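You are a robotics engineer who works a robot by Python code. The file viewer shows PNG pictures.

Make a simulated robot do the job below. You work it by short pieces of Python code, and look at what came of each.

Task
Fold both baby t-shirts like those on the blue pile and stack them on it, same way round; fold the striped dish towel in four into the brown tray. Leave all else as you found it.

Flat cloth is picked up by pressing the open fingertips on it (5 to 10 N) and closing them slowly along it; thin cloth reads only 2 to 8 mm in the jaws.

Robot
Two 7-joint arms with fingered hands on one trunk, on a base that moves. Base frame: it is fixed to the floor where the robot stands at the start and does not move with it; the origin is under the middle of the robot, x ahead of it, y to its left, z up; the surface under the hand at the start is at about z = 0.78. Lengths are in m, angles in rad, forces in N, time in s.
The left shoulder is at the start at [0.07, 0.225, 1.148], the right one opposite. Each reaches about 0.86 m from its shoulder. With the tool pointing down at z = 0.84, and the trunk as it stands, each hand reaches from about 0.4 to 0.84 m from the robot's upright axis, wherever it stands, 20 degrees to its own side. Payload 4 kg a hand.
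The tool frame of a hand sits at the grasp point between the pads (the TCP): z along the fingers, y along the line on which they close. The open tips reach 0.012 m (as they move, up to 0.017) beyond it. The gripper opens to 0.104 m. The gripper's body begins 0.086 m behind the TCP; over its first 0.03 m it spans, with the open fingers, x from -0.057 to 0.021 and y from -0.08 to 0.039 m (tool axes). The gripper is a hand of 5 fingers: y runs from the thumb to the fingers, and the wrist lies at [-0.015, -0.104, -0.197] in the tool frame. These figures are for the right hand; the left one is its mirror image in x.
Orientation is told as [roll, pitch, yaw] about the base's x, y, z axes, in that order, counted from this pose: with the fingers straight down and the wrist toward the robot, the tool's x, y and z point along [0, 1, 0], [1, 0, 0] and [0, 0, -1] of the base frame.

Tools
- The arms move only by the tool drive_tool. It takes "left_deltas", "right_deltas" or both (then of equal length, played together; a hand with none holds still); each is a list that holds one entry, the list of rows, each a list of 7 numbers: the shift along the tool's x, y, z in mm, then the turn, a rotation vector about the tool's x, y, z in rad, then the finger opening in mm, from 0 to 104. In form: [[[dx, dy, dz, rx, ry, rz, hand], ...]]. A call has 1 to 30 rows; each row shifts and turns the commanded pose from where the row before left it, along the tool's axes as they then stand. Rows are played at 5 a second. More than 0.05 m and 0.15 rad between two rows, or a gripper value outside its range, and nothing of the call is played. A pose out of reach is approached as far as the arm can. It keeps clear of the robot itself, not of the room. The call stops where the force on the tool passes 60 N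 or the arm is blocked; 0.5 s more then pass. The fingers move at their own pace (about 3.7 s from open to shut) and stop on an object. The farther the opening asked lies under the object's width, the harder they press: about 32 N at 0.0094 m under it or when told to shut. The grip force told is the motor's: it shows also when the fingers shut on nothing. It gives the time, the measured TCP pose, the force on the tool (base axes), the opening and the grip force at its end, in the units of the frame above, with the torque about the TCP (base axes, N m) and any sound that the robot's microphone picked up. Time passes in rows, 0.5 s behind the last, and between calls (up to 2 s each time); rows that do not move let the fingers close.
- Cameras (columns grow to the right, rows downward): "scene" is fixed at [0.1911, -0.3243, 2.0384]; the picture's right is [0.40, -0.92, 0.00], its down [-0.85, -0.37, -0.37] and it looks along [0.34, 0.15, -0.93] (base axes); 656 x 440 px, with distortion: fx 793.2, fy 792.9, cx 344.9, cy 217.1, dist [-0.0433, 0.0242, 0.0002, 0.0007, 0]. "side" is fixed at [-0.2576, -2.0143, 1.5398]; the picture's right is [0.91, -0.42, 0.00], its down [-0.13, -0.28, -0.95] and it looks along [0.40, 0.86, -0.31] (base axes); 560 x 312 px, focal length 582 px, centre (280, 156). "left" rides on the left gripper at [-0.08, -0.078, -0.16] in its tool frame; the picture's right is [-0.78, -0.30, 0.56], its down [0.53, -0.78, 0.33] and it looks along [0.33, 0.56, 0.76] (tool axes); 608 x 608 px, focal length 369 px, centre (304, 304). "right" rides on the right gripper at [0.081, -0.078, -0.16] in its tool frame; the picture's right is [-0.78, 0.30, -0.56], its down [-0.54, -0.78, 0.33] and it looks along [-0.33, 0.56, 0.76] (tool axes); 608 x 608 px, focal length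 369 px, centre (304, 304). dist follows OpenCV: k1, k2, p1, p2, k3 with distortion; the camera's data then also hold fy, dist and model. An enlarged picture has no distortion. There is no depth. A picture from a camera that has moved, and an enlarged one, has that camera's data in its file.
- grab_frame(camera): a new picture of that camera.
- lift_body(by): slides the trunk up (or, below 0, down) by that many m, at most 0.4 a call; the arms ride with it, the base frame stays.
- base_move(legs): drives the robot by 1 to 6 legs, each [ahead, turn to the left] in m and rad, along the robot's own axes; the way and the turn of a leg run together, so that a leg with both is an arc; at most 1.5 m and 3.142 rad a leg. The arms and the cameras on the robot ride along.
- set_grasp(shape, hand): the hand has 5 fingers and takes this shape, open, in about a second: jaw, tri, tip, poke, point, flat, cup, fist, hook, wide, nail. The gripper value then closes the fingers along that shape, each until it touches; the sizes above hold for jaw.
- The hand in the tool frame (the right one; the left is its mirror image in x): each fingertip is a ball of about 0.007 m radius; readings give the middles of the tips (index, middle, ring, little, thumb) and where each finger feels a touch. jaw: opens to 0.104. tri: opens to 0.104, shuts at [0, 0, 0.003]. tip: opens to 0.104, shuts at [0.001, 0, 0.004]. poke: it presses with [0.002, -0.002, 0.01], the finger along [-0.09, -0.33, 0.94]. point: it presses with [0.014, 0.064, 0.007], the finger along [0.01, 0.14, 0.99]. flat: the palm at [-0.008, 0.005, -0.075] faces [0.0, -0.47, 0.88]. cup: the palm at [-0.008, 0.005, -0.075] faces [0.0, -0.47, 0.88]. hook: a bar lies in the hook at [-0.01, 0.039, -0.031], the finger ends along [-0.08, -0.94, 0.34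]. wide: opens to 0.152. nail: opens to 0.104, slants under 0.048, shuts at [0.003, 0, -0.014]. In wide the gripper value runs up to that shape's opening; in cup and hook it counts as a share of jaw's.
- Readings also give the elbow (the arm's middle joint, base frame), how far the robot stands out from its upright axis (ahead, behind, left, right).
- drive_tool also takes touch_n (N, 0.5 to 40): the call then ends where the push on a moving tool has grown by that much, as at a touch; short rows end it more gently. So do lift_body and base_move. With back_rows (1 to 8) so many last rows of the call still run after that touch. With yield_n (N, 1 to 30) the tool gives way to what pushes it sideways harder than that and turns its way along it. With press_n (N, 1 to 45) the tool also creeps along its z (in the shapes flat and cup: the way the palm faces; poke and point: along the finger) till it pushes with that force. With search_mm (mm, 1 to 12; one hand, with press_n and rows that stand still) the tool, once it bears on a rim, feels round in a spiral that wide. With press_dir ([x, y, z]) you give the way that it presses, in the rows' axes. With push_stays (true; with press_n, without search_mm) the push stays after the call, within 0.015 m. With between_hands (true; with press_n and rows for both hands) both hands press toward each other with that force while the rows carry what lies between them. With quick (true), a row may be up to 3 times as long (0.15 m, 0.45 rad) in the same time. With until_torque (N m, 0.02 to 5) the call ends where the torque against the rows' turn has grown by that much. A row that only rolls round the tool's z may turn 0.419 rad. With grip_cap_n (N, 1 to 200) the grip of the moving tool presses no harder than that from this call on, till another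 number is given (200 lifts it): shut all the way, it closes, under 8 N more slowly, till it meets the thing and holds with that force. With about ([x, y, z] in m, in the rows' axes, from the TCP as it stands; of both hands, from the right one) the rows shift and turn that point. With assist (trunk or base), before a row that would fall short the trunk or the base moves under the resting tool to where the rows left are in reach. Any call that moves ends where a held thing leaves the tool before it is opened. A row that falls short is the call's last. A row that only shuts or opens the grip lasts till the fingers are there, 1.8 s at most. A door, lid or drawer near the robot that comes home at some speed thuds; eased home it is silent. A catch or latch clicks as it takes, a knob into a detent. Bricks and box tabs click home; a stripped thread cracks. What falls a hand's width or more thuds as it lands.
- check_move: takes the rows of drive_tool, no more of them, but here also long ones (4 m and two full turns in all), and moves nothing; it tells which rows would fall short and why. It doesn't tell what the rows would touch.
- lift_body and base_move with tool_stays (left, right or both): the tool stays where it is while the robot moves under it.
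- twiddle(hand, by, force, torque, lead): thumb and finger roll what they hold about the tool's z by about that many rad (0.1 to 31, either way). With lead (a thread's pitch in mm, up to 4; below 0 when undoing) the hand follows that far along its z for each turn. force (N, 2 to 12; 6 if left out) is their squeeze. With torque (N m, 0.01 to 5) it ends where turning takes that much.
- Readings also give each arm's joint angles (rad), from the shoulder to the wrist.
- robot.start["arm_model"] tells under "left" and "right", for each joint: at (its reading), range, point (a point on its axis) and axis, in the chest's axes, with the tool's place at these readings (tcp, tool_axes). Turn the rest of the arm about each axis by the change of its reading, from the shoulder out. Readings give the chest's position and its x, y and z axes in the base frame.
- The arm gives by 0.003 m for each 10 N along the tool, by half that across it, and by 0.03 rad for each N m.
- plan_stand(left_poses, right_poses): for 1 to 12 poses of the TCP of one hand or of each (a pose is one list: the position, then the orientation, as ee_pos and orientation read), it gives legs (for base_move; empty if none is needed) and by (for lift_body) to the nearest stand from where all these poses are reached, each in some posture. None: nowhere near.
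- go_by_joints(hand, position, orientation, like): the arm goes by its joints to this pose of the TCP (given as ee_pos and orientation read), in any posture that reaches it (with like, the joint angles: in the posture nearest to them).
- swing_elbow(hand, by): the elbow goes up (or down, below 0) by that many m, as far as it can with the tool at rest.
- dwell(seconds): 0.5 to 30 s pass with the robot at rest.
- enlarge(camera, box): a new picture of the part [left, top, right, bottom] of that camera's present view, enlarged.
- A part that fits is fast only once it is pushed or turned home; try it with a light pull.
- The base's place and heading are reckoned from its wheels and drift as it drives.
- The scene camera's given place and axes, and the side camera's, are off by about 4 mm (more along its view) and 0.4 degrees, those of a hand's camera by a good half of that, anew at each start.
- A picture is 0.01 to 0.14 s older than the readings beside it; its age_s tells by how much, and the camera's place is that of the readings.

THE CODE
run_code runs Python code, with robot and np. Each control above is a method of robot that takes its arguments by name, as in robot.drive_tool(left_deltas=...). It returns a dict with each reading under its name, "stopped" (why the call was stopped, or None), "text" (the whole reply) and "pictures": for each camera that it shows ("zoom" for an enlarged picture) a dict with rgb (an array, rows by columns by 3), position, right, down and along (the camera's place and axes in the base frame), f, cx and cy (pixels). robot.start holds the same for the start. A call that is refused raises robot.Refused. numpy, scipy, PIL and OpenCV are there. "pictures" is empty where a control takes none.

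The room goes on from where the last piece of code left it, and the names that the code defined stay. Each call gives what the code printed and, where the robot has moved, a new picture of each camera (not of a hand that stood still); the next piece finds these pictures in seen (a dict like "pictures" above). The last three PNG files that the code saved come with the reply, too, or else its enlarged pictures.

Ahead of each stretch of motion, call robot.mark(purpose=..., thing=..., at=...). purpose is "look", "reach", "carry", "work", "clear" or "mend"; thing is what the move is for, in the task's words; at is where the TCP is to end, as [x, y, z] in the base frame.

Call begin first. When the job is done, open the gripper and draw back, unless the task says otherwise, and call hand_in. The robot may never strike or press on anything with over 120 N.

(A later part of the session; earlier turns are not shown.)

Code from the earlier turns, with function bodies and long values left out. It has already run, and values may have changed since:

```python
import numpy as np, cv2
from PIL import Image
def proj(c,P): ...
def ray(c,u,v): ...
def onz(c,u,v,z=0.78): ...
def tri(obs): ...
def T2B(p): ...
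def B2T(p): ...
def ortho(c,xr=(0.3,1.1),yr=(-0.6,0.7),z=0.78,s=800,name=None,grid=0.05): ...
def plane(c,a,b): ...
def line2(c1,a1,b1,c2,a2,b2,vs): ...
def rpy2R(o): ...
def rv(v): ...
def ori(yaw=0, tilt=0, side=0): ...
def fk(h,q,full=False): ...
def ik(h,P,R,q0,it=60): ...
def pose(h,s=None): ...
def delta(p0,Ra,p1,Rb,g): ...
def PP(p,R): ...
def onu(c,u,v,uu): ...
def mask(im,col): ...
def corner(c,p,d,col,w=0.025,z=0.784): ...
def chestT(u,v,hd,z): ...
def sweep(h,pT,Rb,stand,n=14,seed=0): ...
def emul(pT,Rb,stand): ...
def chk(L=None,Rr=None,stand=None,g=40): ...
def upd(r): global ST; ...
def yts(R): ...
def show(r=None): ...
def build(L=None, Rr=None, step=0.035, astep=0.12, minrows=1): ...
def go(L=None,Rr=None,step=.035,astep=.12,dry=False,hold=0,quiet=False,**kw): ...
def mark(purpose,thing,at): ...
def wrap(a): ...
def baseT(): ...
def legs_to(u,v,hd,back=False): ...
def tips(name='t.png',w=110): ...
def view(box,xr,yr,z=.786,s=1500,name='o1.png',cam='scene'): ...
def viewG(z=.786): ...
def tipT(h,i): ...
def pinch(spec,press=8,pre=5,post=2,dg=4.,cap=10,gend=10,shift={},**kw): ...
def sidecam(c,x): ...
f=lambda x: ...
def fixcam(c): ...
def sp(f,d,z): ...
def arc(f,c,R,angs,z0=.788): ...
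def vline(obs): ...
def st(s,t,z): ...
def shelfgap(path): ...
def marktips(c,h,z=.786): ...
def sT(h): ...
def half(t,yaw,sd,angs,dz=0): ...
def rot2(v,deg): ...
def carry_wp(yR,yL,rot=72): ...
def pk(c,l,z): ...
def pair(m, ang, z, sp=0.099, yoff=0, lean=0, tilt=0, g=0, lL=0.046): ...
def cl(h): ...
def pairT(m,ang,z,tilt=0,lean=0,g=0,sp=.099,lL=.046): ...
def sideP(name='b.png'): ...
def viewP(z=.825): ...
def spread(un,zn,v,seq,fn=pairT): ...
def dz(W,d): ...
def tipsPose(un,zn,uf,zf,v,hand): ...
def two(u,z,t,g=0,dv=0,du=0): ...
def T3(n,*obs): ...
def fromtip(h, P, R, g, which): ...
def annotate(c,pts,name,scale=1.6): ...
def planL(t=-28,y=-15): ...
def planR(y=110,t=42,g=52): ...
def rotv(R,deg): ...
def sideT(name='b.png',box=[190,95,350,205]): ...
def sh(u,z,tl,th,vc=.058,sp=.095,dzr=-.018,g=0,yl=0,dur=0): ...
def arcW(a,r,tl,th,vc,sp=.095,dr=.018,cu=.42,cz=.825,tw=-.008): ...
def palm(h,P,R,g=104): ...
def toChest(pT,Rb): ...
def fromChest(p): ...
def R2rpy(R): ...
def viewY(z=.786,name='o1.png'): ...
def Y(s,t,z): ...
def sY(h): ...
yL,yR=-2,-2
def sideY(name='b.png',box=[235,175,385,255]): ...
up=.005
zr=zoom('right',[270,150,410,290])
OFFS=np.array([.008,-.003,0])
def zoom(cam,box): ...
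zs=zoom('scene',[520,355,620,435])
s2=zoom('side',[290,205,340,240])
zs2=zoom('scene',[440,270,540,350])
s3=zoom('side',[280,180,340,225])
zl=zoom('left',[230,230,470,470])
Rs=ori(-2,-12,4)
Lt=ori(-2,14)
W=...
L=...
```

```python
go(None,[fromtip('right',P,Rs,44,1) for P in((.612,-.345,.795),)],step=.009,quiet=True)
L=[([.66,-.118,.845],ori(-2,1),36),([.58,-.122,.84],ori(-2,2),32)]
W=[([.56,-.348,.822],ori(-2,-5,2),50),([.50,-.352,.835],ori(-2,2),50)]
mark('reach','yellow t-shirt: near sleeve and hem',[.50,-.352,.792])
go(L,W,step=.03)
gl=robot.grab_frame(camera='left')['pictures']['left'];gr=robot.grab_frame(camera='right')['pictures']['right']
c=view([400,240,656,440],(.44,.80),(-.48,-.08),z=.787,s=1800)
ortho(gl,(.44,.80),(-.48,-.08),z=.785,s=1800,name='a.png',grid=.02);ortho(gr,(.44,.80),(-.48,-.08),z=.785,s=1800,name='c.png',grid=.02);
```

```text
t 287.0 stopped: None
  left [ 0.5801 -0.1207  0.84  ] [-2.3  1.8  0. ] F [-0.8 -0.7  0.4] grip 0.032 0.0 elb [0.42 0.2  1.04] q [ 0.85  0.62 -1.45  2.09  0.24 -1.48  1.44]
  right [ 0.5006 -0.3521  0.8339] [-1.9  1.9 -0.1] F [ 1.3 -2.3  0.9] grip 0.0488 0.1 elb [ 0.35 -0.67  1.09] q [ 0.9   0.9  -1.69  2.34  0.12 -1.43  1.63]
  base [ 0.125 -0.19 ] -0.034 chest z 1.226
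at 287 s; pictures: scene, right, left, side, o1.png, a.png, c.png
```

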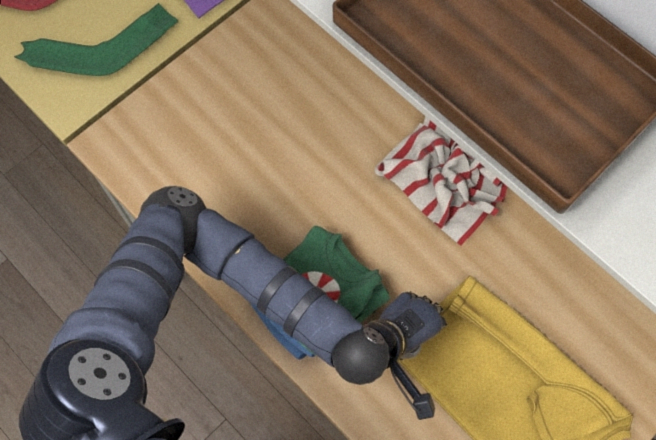

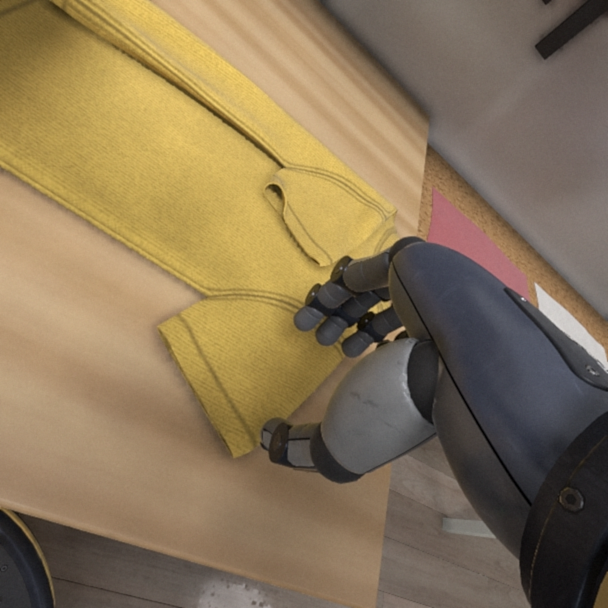

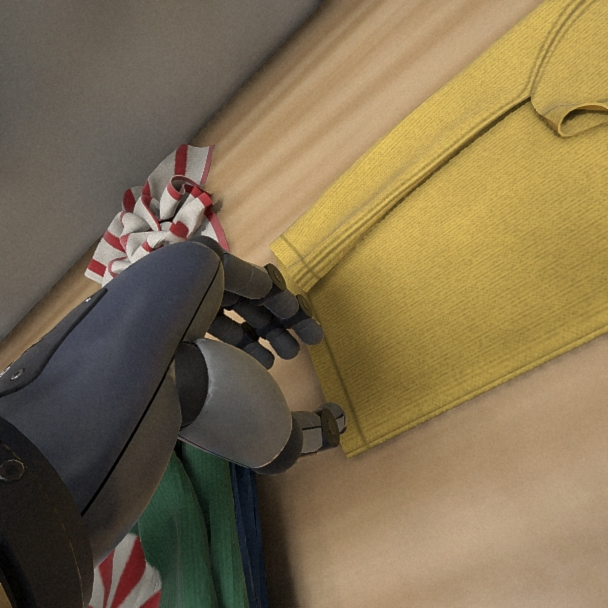

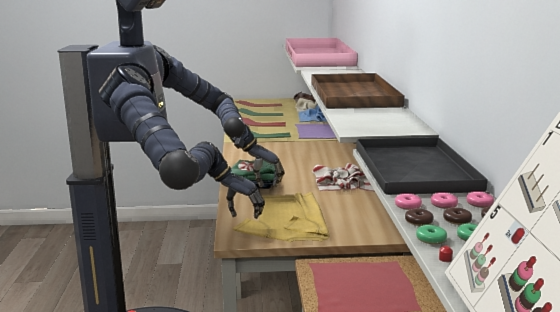

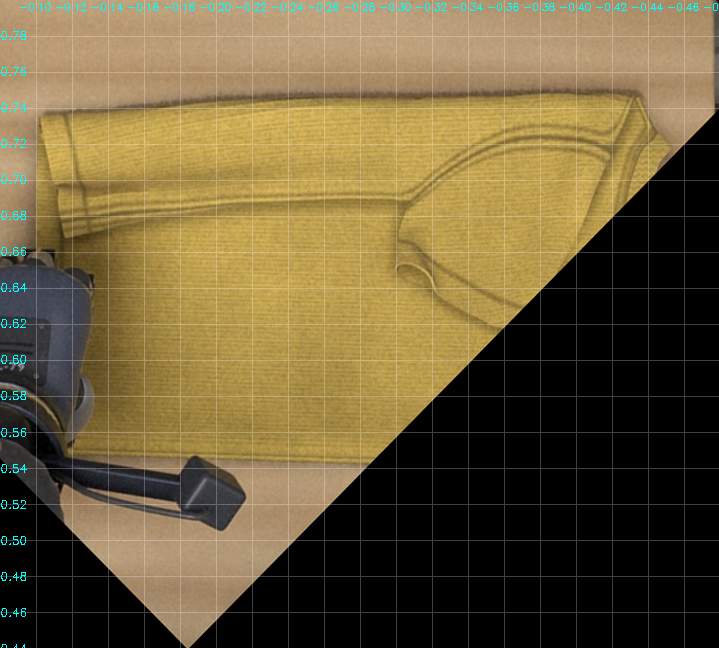

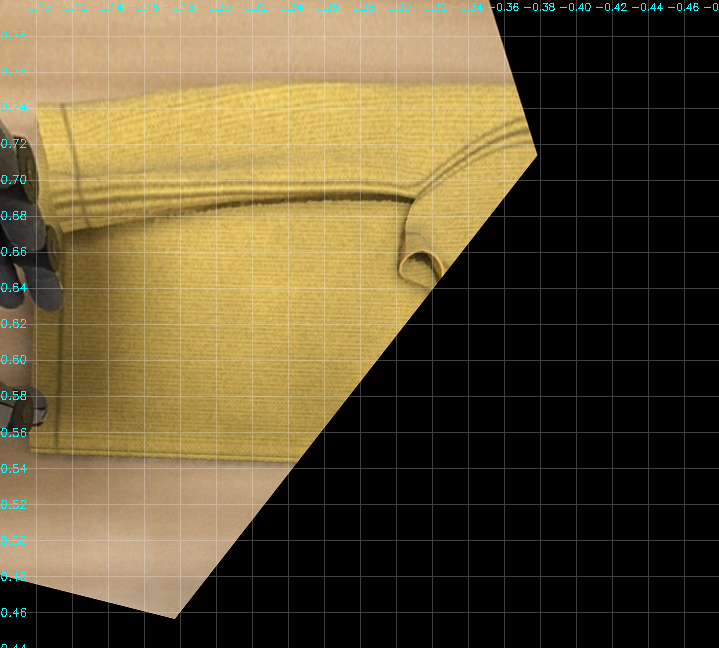

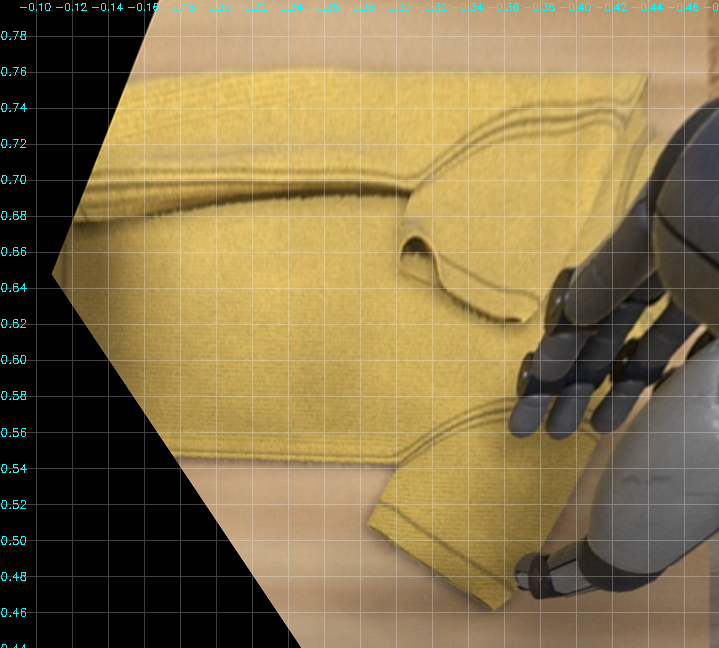

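```python
OY=np.array([.682,-.101])
L=[([.579,-.125,.82],ori(yL,2),32),([.579,-.125,.802],ori(yL,2),32)]
W=[([.509,-.350,.818],ori(yR,2),50),([.510,-.350,.802],ori(yR,2),50)]
go(L,W,step=.012,quiet=True)
a,b=tips(w=150);Image.fromarray(np.hstack([marktips(a,'left'),marktips(b,'right')])).save('c.png')
mark('work','yellow t-shirt: fold the near side in',Y(.253,-.023,.82))
pinch({'left':1,'right':1},cap=11)
print(sY('left'),sY('right'))
L=[(Y(.026,-.086,.799+up),ori(yL,1),0),(Y(.026,-.076,.809+up),ori(yL,0),0)]
W=[(Y(.253,-.138,.805+up),ori(yR,1),0),(Y(.253,-.124,.826+up),ori(yR,0),0)]
go(L,W,step=.013)
print(sY('left'),sY('right'))
a,b=tips(w=170);sideY();
```

```text
t 292.2 stopped: None
  left [ 0.5903 -0.1263  0.791 ] [-2.   2.6  0.1] F [-2.3  2.1  8.9] grip 0.0132 10.8 elb [0.41 0.19 1.02] q [ 0.78  0.57 -1.47  1.94  0.14 -1.37  1.46]
  right [ 0.5303 -0.35    0.7909] [-1.9  2.5  0.2] F [-0.7 -1.   9.2] grip 0.0135 11.3 elb [ 0.35 -0.65  1.07] q [ 0.85  0.85 -1.68  2.15  0.08 -1.3   1.62]
  base [ 0.125 -0.19 ] -0.034 chest z 1.2261
left [[-0.0061, 0.0091, 0.0017], [0.0117, 0.011, 0.002], [0.0269, 0.009, -0.0004], [0.0432, 0.0113, -0.012], [-0.001, -0.0058, 0.0001]]
right [[0.0057, 0.011, 0.0018], [-0.0105, 0.0106, 0.0027], [-0.0282, 0.0091, 0.0007], [-0.0431, 0.0112, -0.0113], [0.0007, -0.0055, 0.0003]]
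(0.0284, -0.0908, 0.791) (0.2539, -0.1434, 0.7909)
t 294.2 stopped: None
  left [ 0.6047 -0.1241  0.808 ] [-2.  -0.4 -0.1] F [-1.6  0.2  0.5] grip 0.0056 10.7 elb [0.42 0.19 1.03] q [ 0.82  0.58 -1.42  1.93  0.26 -1.38  1.39]
  right [ 0.5501 -0.3499  0.828 ] [-2.  -0.4  0.2] F [-0.7 -2.1  0.1] grip 0.0096 10.7 elb [ 0.37 -0.66  1.09] q [ 0.94  0.86 -1.61  2.18  0.28 -1.33  1.53]
  base [ 0.125 -0.19 ] -0.034 chest z 1.226
(0.0257, -0.0765, 0.808) (0.2531, -0.1237, 0.828)
at 294 s; pictures: scene, right, left, side, c.png, t.png, b.png
```

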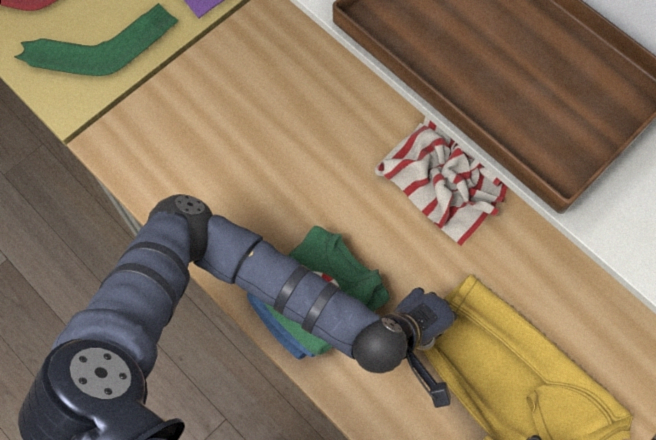

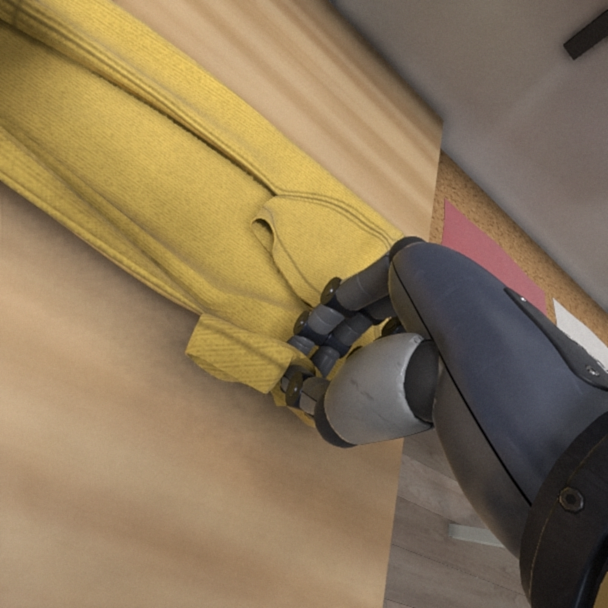

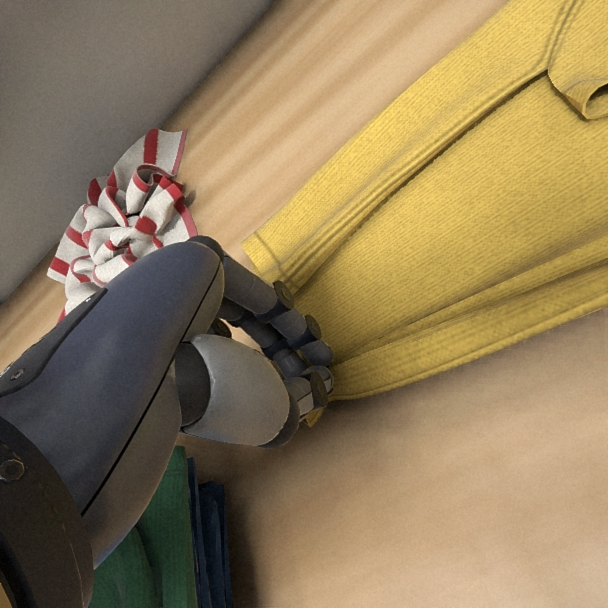

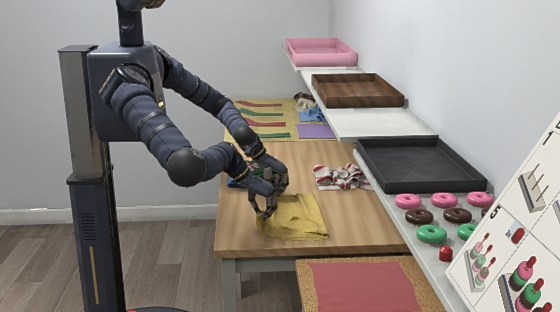

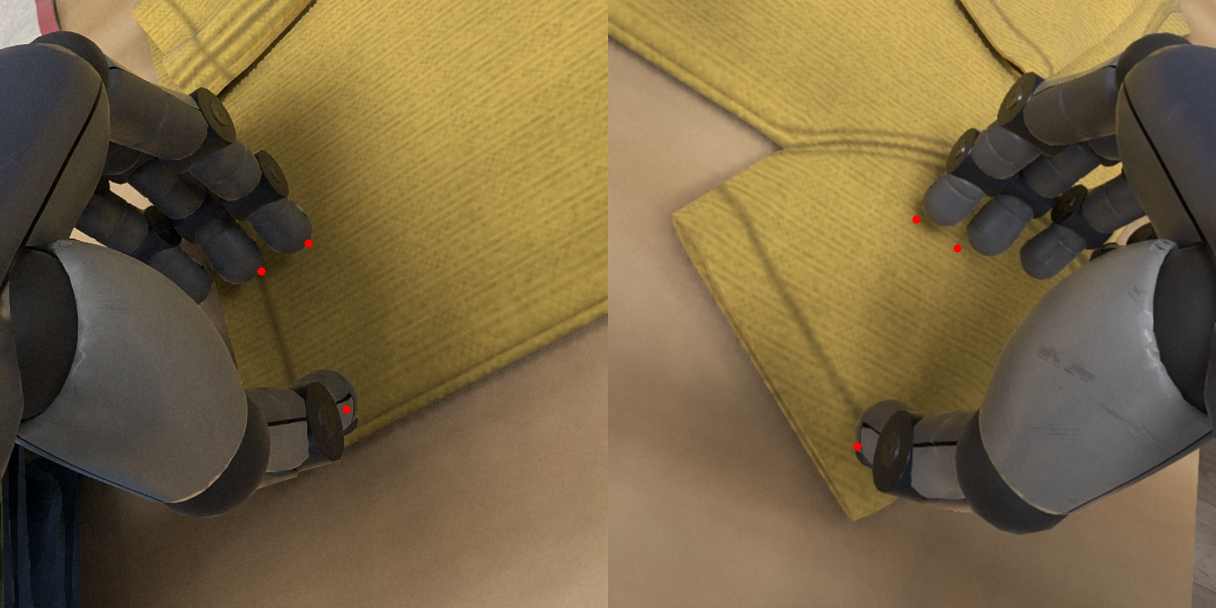

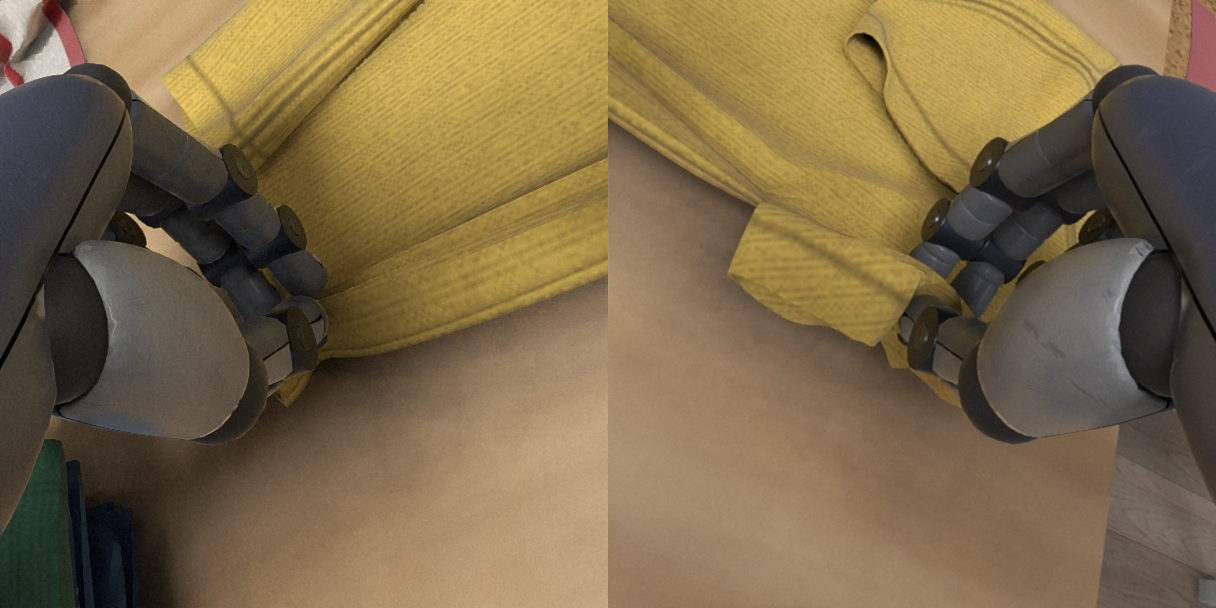

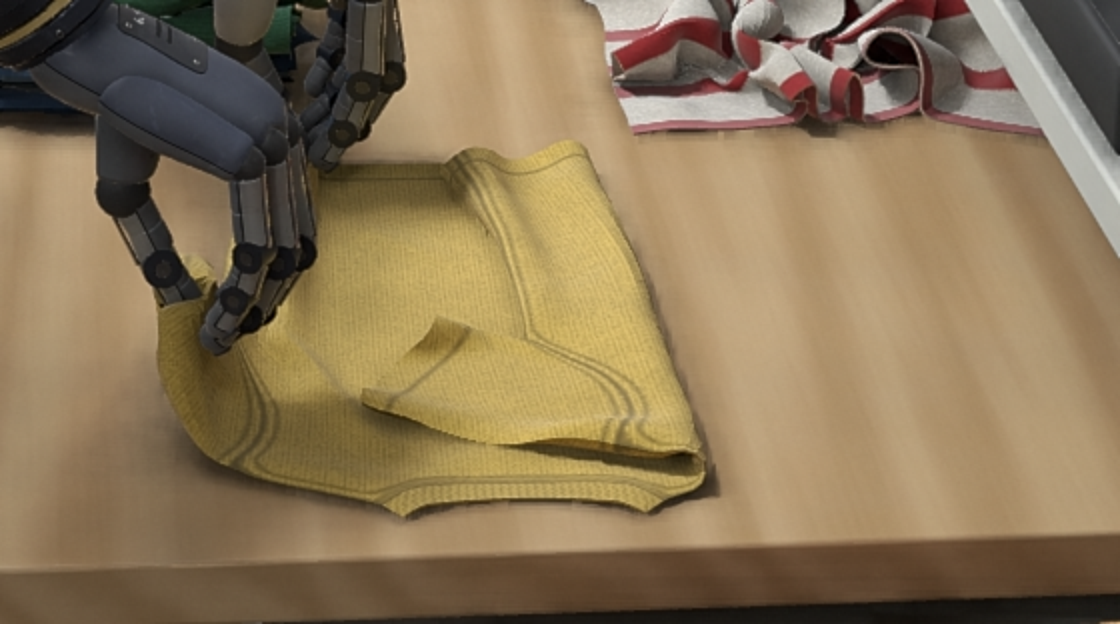

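```python
L=[(Y(.026,t,z),ori(yL,k),0) for t,z,k in((-.069,.816,-2),(-.061,.821,-5),(-.053,.821,-8),(-.048,.817,-10),(-.045,.813,-12))]
W=[(Y(s,t,z),ori(yR,k),0) for s,t,z,k in((.254,-.10,.844,-2),(.255,-.072,.851,-5),(.256,-.046,.845,-8),(.257,-.030,.832,-10),(.257,-.025,.821,-12))]
go(L,W,step=.015,astep=.08)
print(sY('left'),sY('right'))
a,b=tips(w=170);sideY();c=view([400,240,656,440],(.54,.80),(-.48,-.08),z=.79,s=2200)
```

```text
t 296.5 stopped: None
  left [ 0.6365 -0.1257  0.8134] [ -2.1 -12.    0.1] F [-1.5 -1.5  0.7] grip 0.0056 10.9 elb [0.45 0.17 1.05] q [ 0.92  0.51 -1.36  1.72  0.6  -1.36  1.21]
  right [ 0.6493 -0.3575  0.821 ] [ -2.3 -11.9  -0.2] F [1.1 1.4 1.8] grip 0.0089 11.0 elb [ 0.42 -0.62  1.11] q [ 1.1   0.7  -1.54  1.73  0.75 -1.18  1.2 ]
  base [ 0.125 -0.19 ] -0.034 chest z 1.2266
(0.0262, -0.0446, 0.8134) (0.2575, -0.0242, 0.821)
at 297 s; pictures: scene, right, left, side, t.png, b.png, o1.png
```

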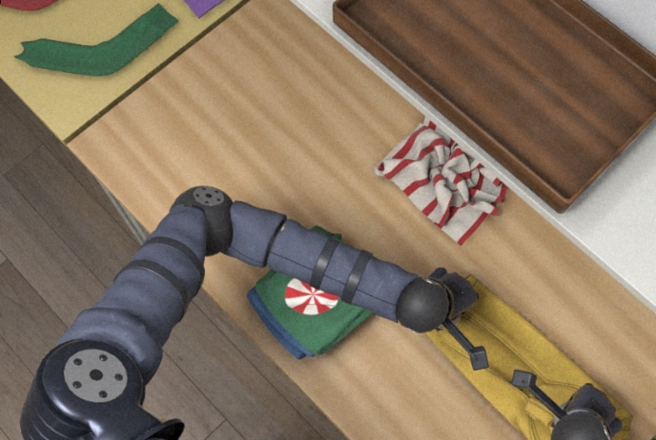

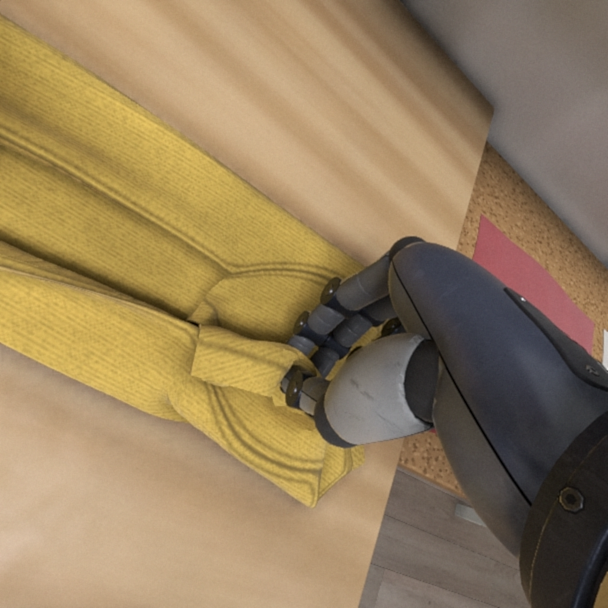

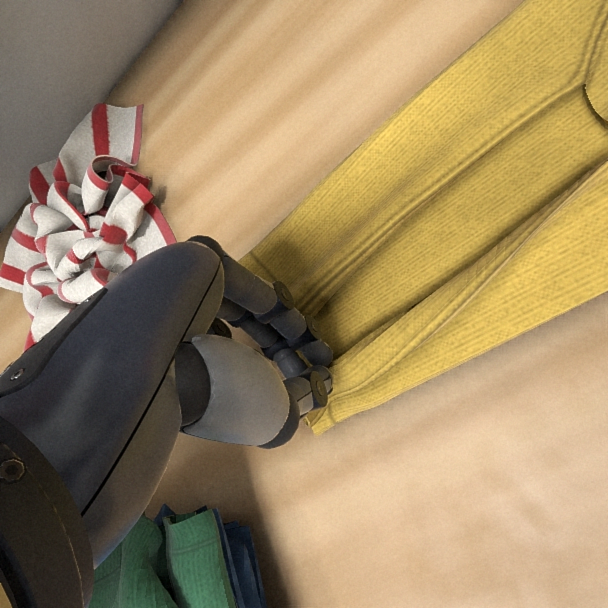

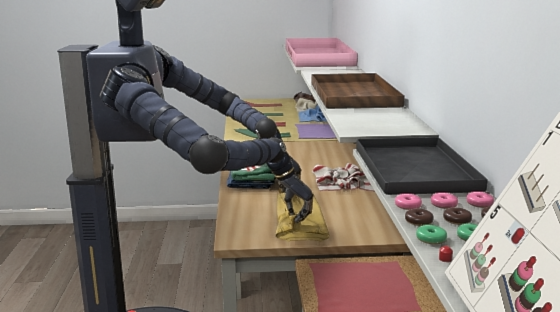

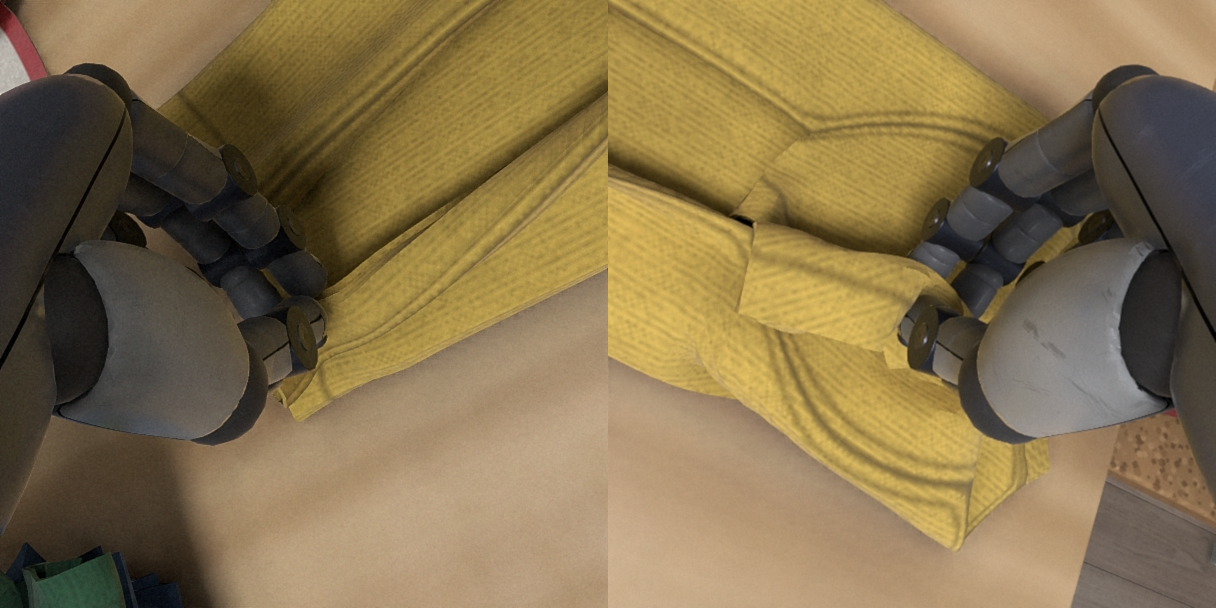

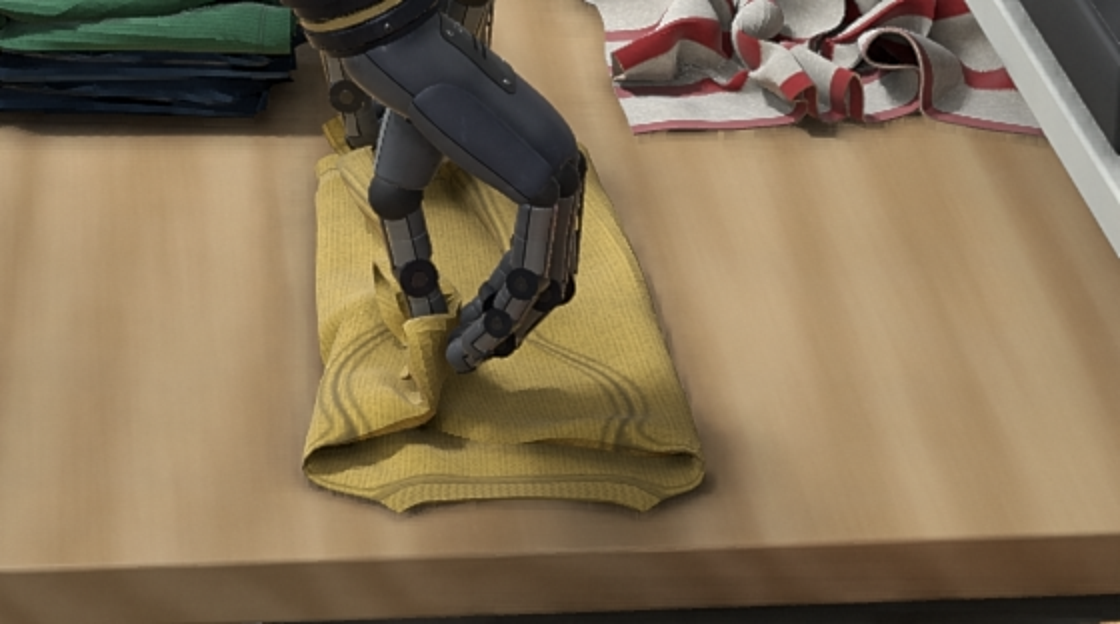

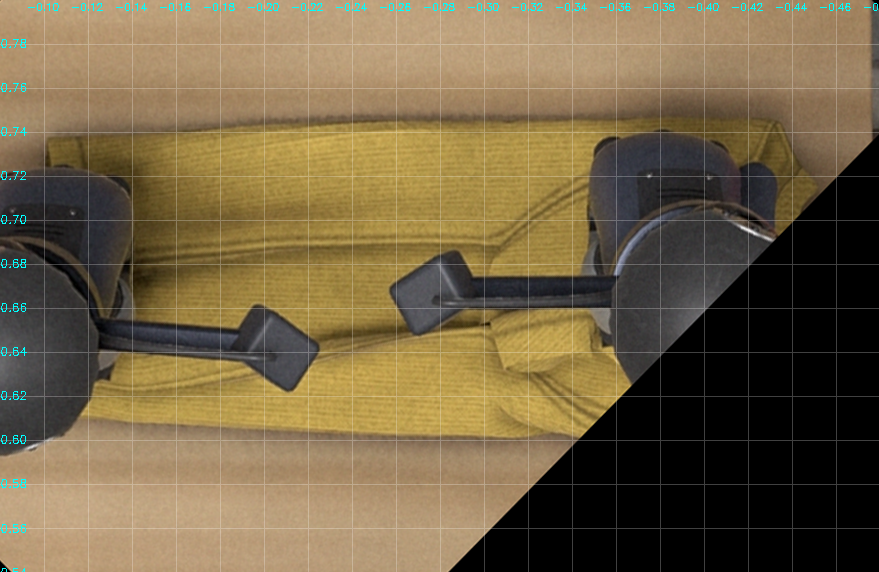

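```python
go(None,[(Y(.263,-.013,.822),ori(yR,-12),0),(Y(.267,-.003,.817),ori(yR,-12),0)],step=.008)
a,b=tips(w=170);sideY();c=view([400,240,656,440],(.54,.80),(-.48,-.08),z=.79,s=2200)
```

```text
t 298.0 stopped: None
  left [ 0.6366 -0.1256  0.8133] [ -2.  -11.9   0. ] F [-1.3 -1.4  1. ] grip 0.0056 10.4 elb [0.45 0.17 1.05] q [ 0.92  0.51 -1.36  1.72  0.6  -1.36  1.21]
  right [ 0.6694 -0.3681  0.8164] [ -1.8 -12.   -0.2] F [ 0.2 -0.8  1.5] grip 0.0089 11.3 elb [ 0.42 -0.62  1.11] q [ 1.1   0.69 -1.53  1.65  0.78 -1.13  1.13]
  base [ 0.125 -0.19 ] -0.034 chest z 1.2266
at 298 s; pictures: scene, right, side, t.png, b.png, o1.png
```

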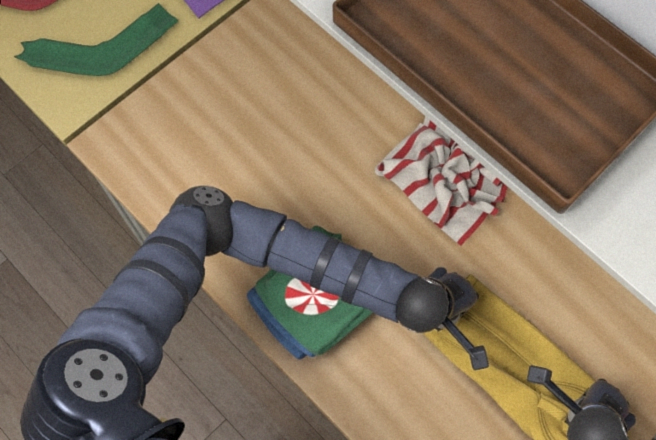

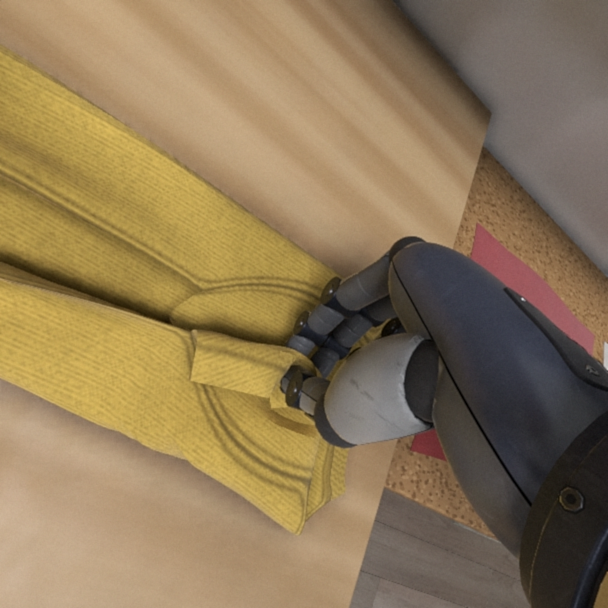

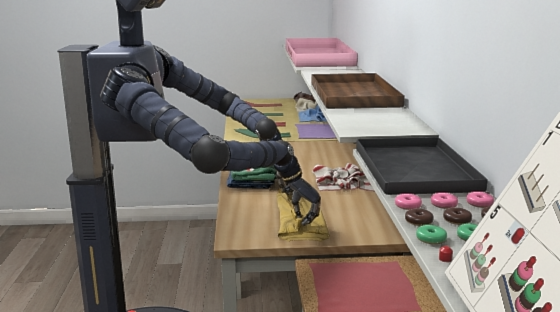

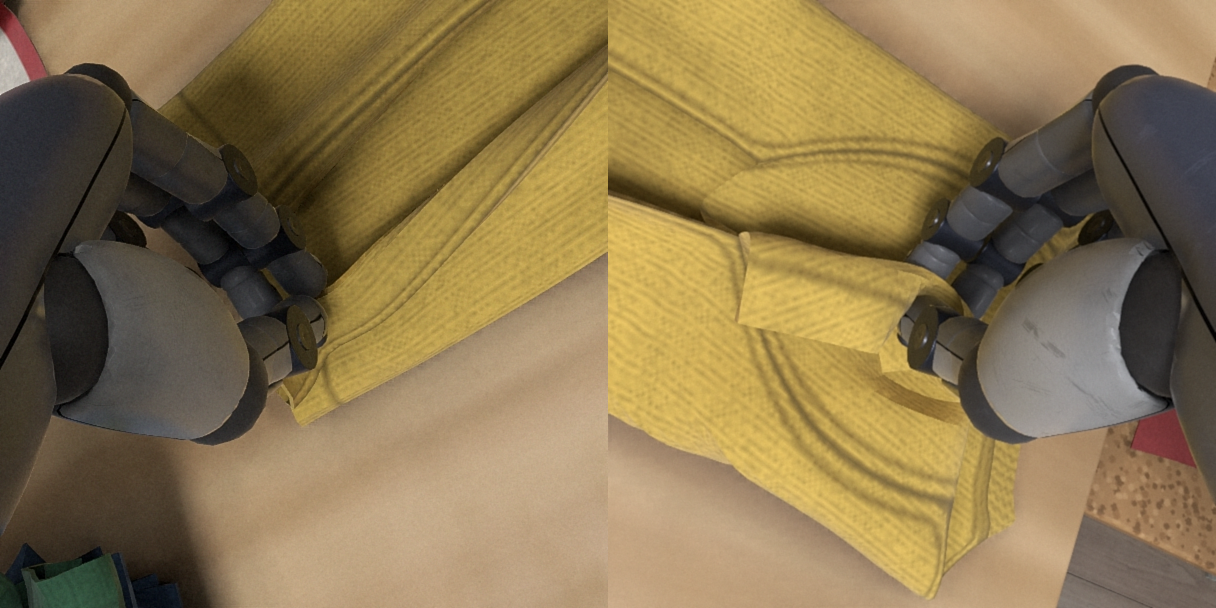

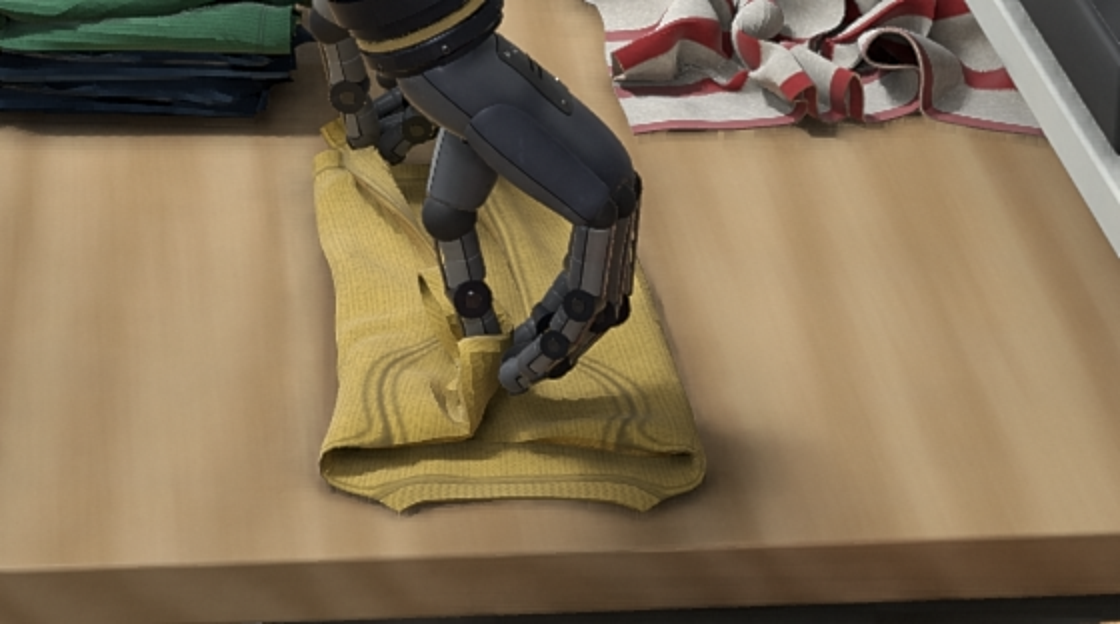

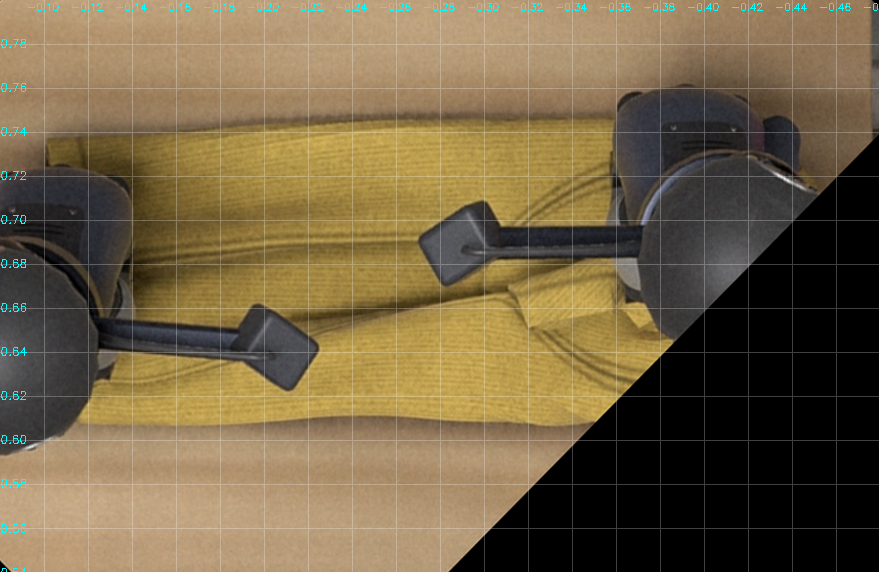

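```python
L=[(Y(s,t,z),ori(yL,k),g) for s,t,z,k,g in((.026,-.045,.814,-10,12),(.026,-.045,.819,-7,19),(.026,-.046,.826,-3,26),(.027,-.049,.831,2,33),(.028,-.053,.829,7,40),(.029,-.056,.821,11,44),(.030,-.057,.815,12,44))]
W=[(Y(s,t,z),ori(yR,k),g) for s,t,z,k,g in((.267,-.003,.818,-10,14),(.267,-.003,.823,-7,21),(.266,-.005,.831,-3,28),(.263,-.012,.837,2,35),(.260,-.020,.834,7,42),(.258,-.024,.826,11,46),(.257,-.024,.819,12,46))]
mark('work','yellow t-shirt: stroke the near flap flat',Y(.257,.09,.811))
go(L,W,step=.02,astep=.1)
print(tipT('left',4),tipT('right',4))
a,b=tips(w=130);s2=sideY('b.png',[265,185,340,245]);c=view([400,240,656,440],(.54,.80),(-.48,-.08),z=.795,s=2200)
```

```text
t 300.6 stopped: None
  left [ 0.6242 -0.1292  0.8154] [-2.1 12.   0.1] F [-0.7 -0.6 -0.6] grip 0.0442 0.1 elb [0.41 0.19 1.03] q [ 0.8   0.57 -1.48  1.94 -0.01 -1.36  1.5 ]
  right [ 0.6493 -0.3567  0.8196] [-2.2 11.8 -0.1] F [0.9 0.2 0.3] grip 0.0455 0.0 elb [ 0.38 -0.64  1.08] q [ 0.94  0.78 -1.57  1.93  0.09 -1.16  1.54]
  base [ 0.125 -0.19 ] -0.034 chest z 1.2257
[ 0.59555767 -0.12767512  0.80636039] [ 0.61948955 -0.35502305  0.81071307]
at 301 s; pictures: scene, right, left, side, t.png, b.png, o1.png
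```

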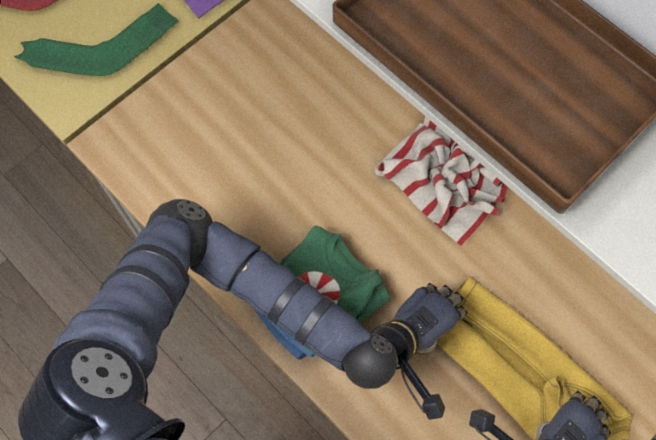

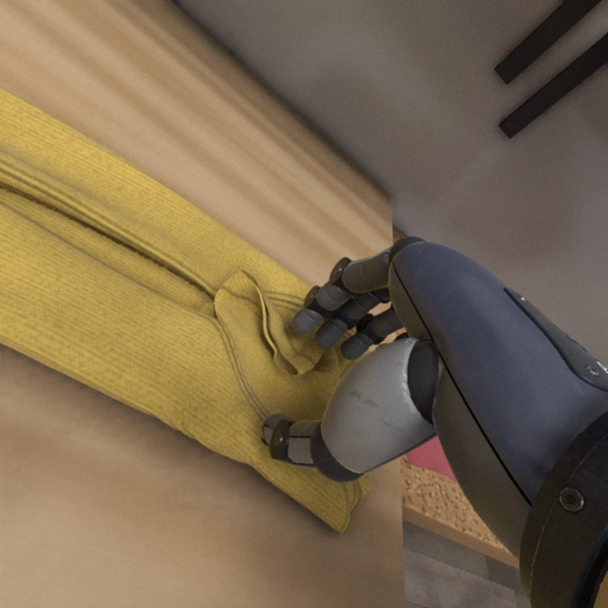

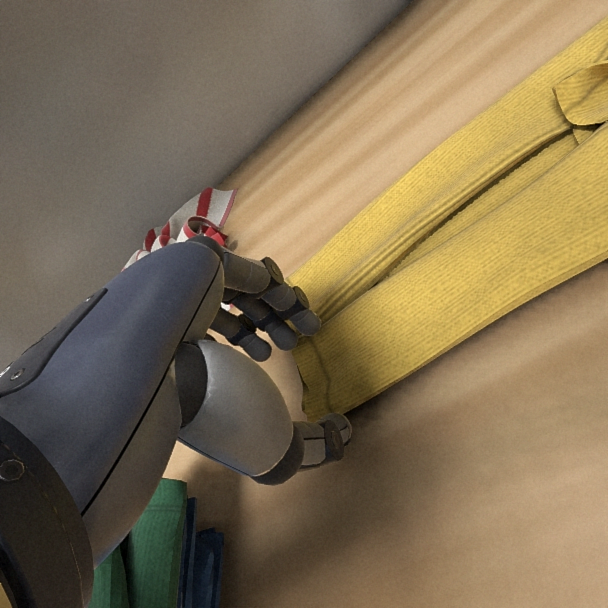

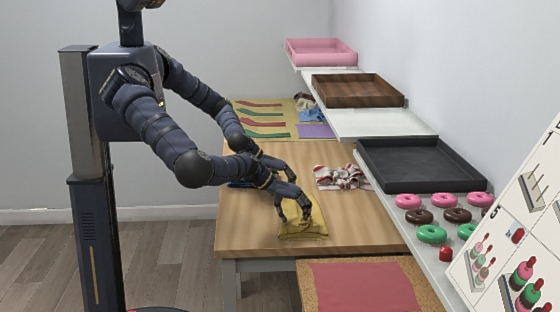

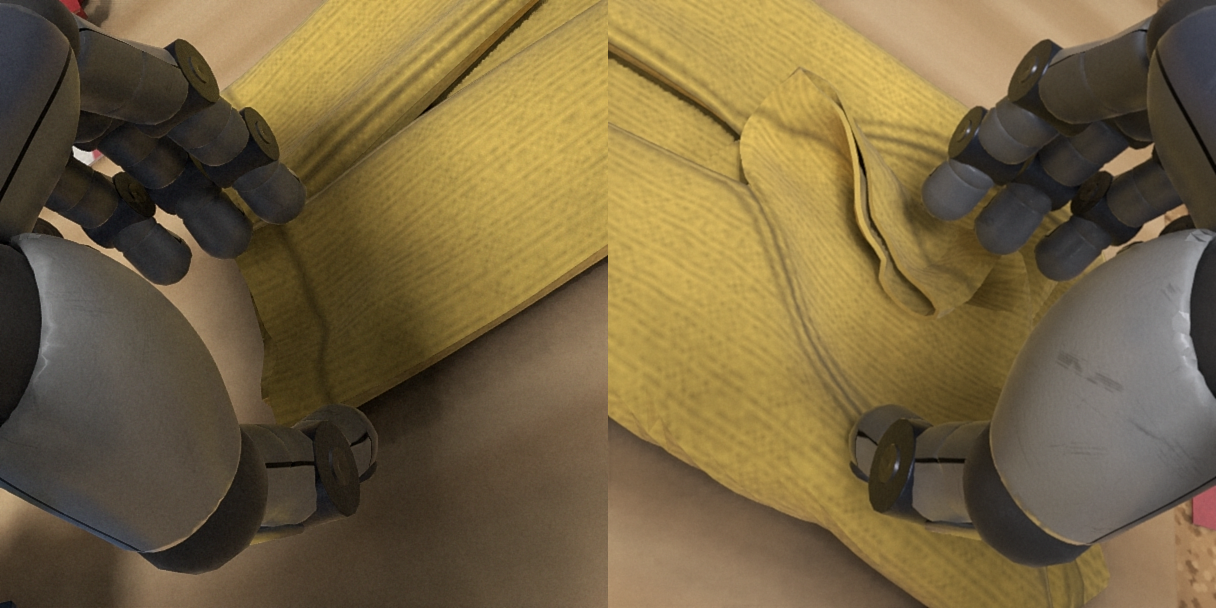

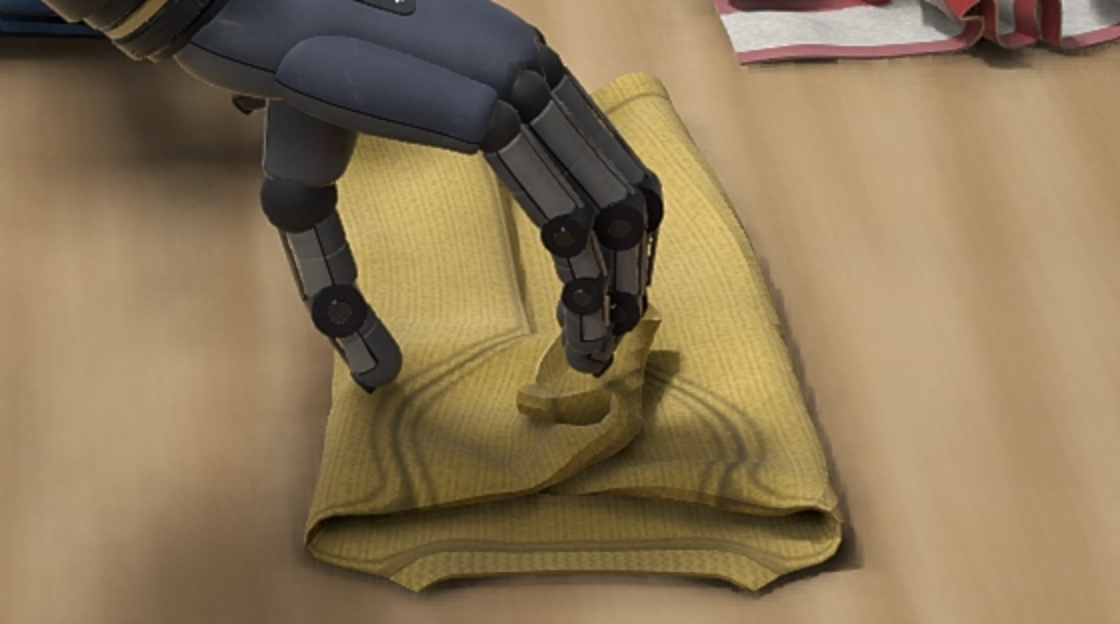

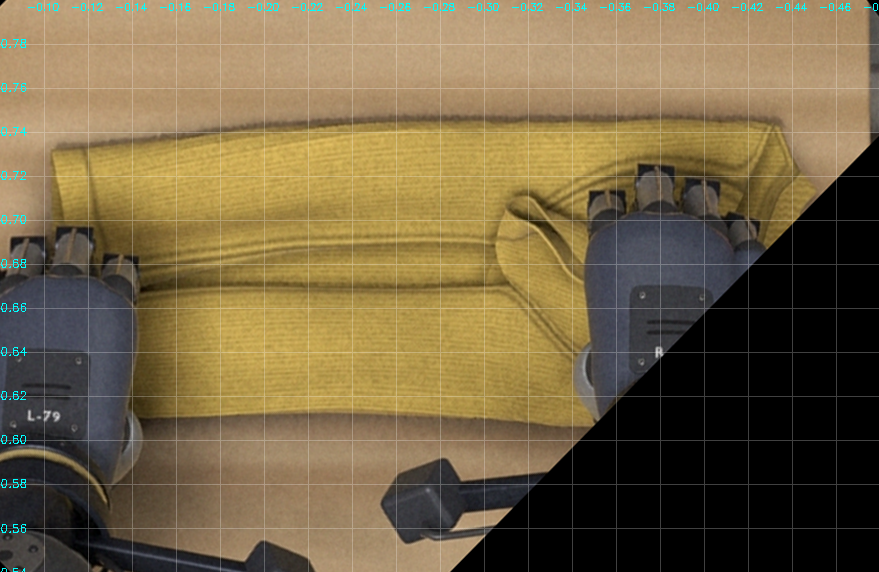

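```python
Rt=ori(-2,12)
W=[fromtip('right',P,Rt,46,-1) for P in((.640,-.357,.803),(.67,-.358,.8015),(.705,-.358,.8015),(.74,-.360,.803),(.752,-.362,.808))]
L=[([.622,-.125,.828],ori(-8,10),40),([.62,-.12,.845],ori(-22,7),36),([.62,-.12,.855],ori(-40,4),36),([.62,-.125,.86],ori(-58,2),36),([.62,-.13,.86],ori(-66,2),36)]
go(L,W,step=.009,astep=.1,dry=True)
go(L,W,step=.009,astep=.1)
s2=sideY('b.png',[265,185,340,245]);c=view([400,240,656,440],(.54,.80),(-.48,-.08),z=.795,s=2200);a,b=tips(w=220)
```

```text
17 rows; shelf gap {'left': 0.12, 'right': 0.105}
every row is in reach
t 304.6 stopped: None
  left [ 0.6203 -0.1298  0.8601] [-65.7   2.1  -0.1] F [-1.1  0.4  0.7] grip 0.037 0.1 elb [0.46 0.24 1.16] q [ 1.32  0.74 -1.79  1.81  1.28 -0.56  0.02]
  right [ 0.7811 -0.3625  0.8176] [-2.2 12.1  0.3] F [-1.4 -2.2  1.7] grip 0.0455 0.0 elb [ 0.43 -0.59  1.09] q [ 1.07  0.58 -1.54  1.43  0.29 -0.87  1.36]
  base [ 0.125 -0.19 ] -0.034 chest z 1.2261
at 305 s; pictures: scene, right, left, side, b.png, o1.png, t.png
```

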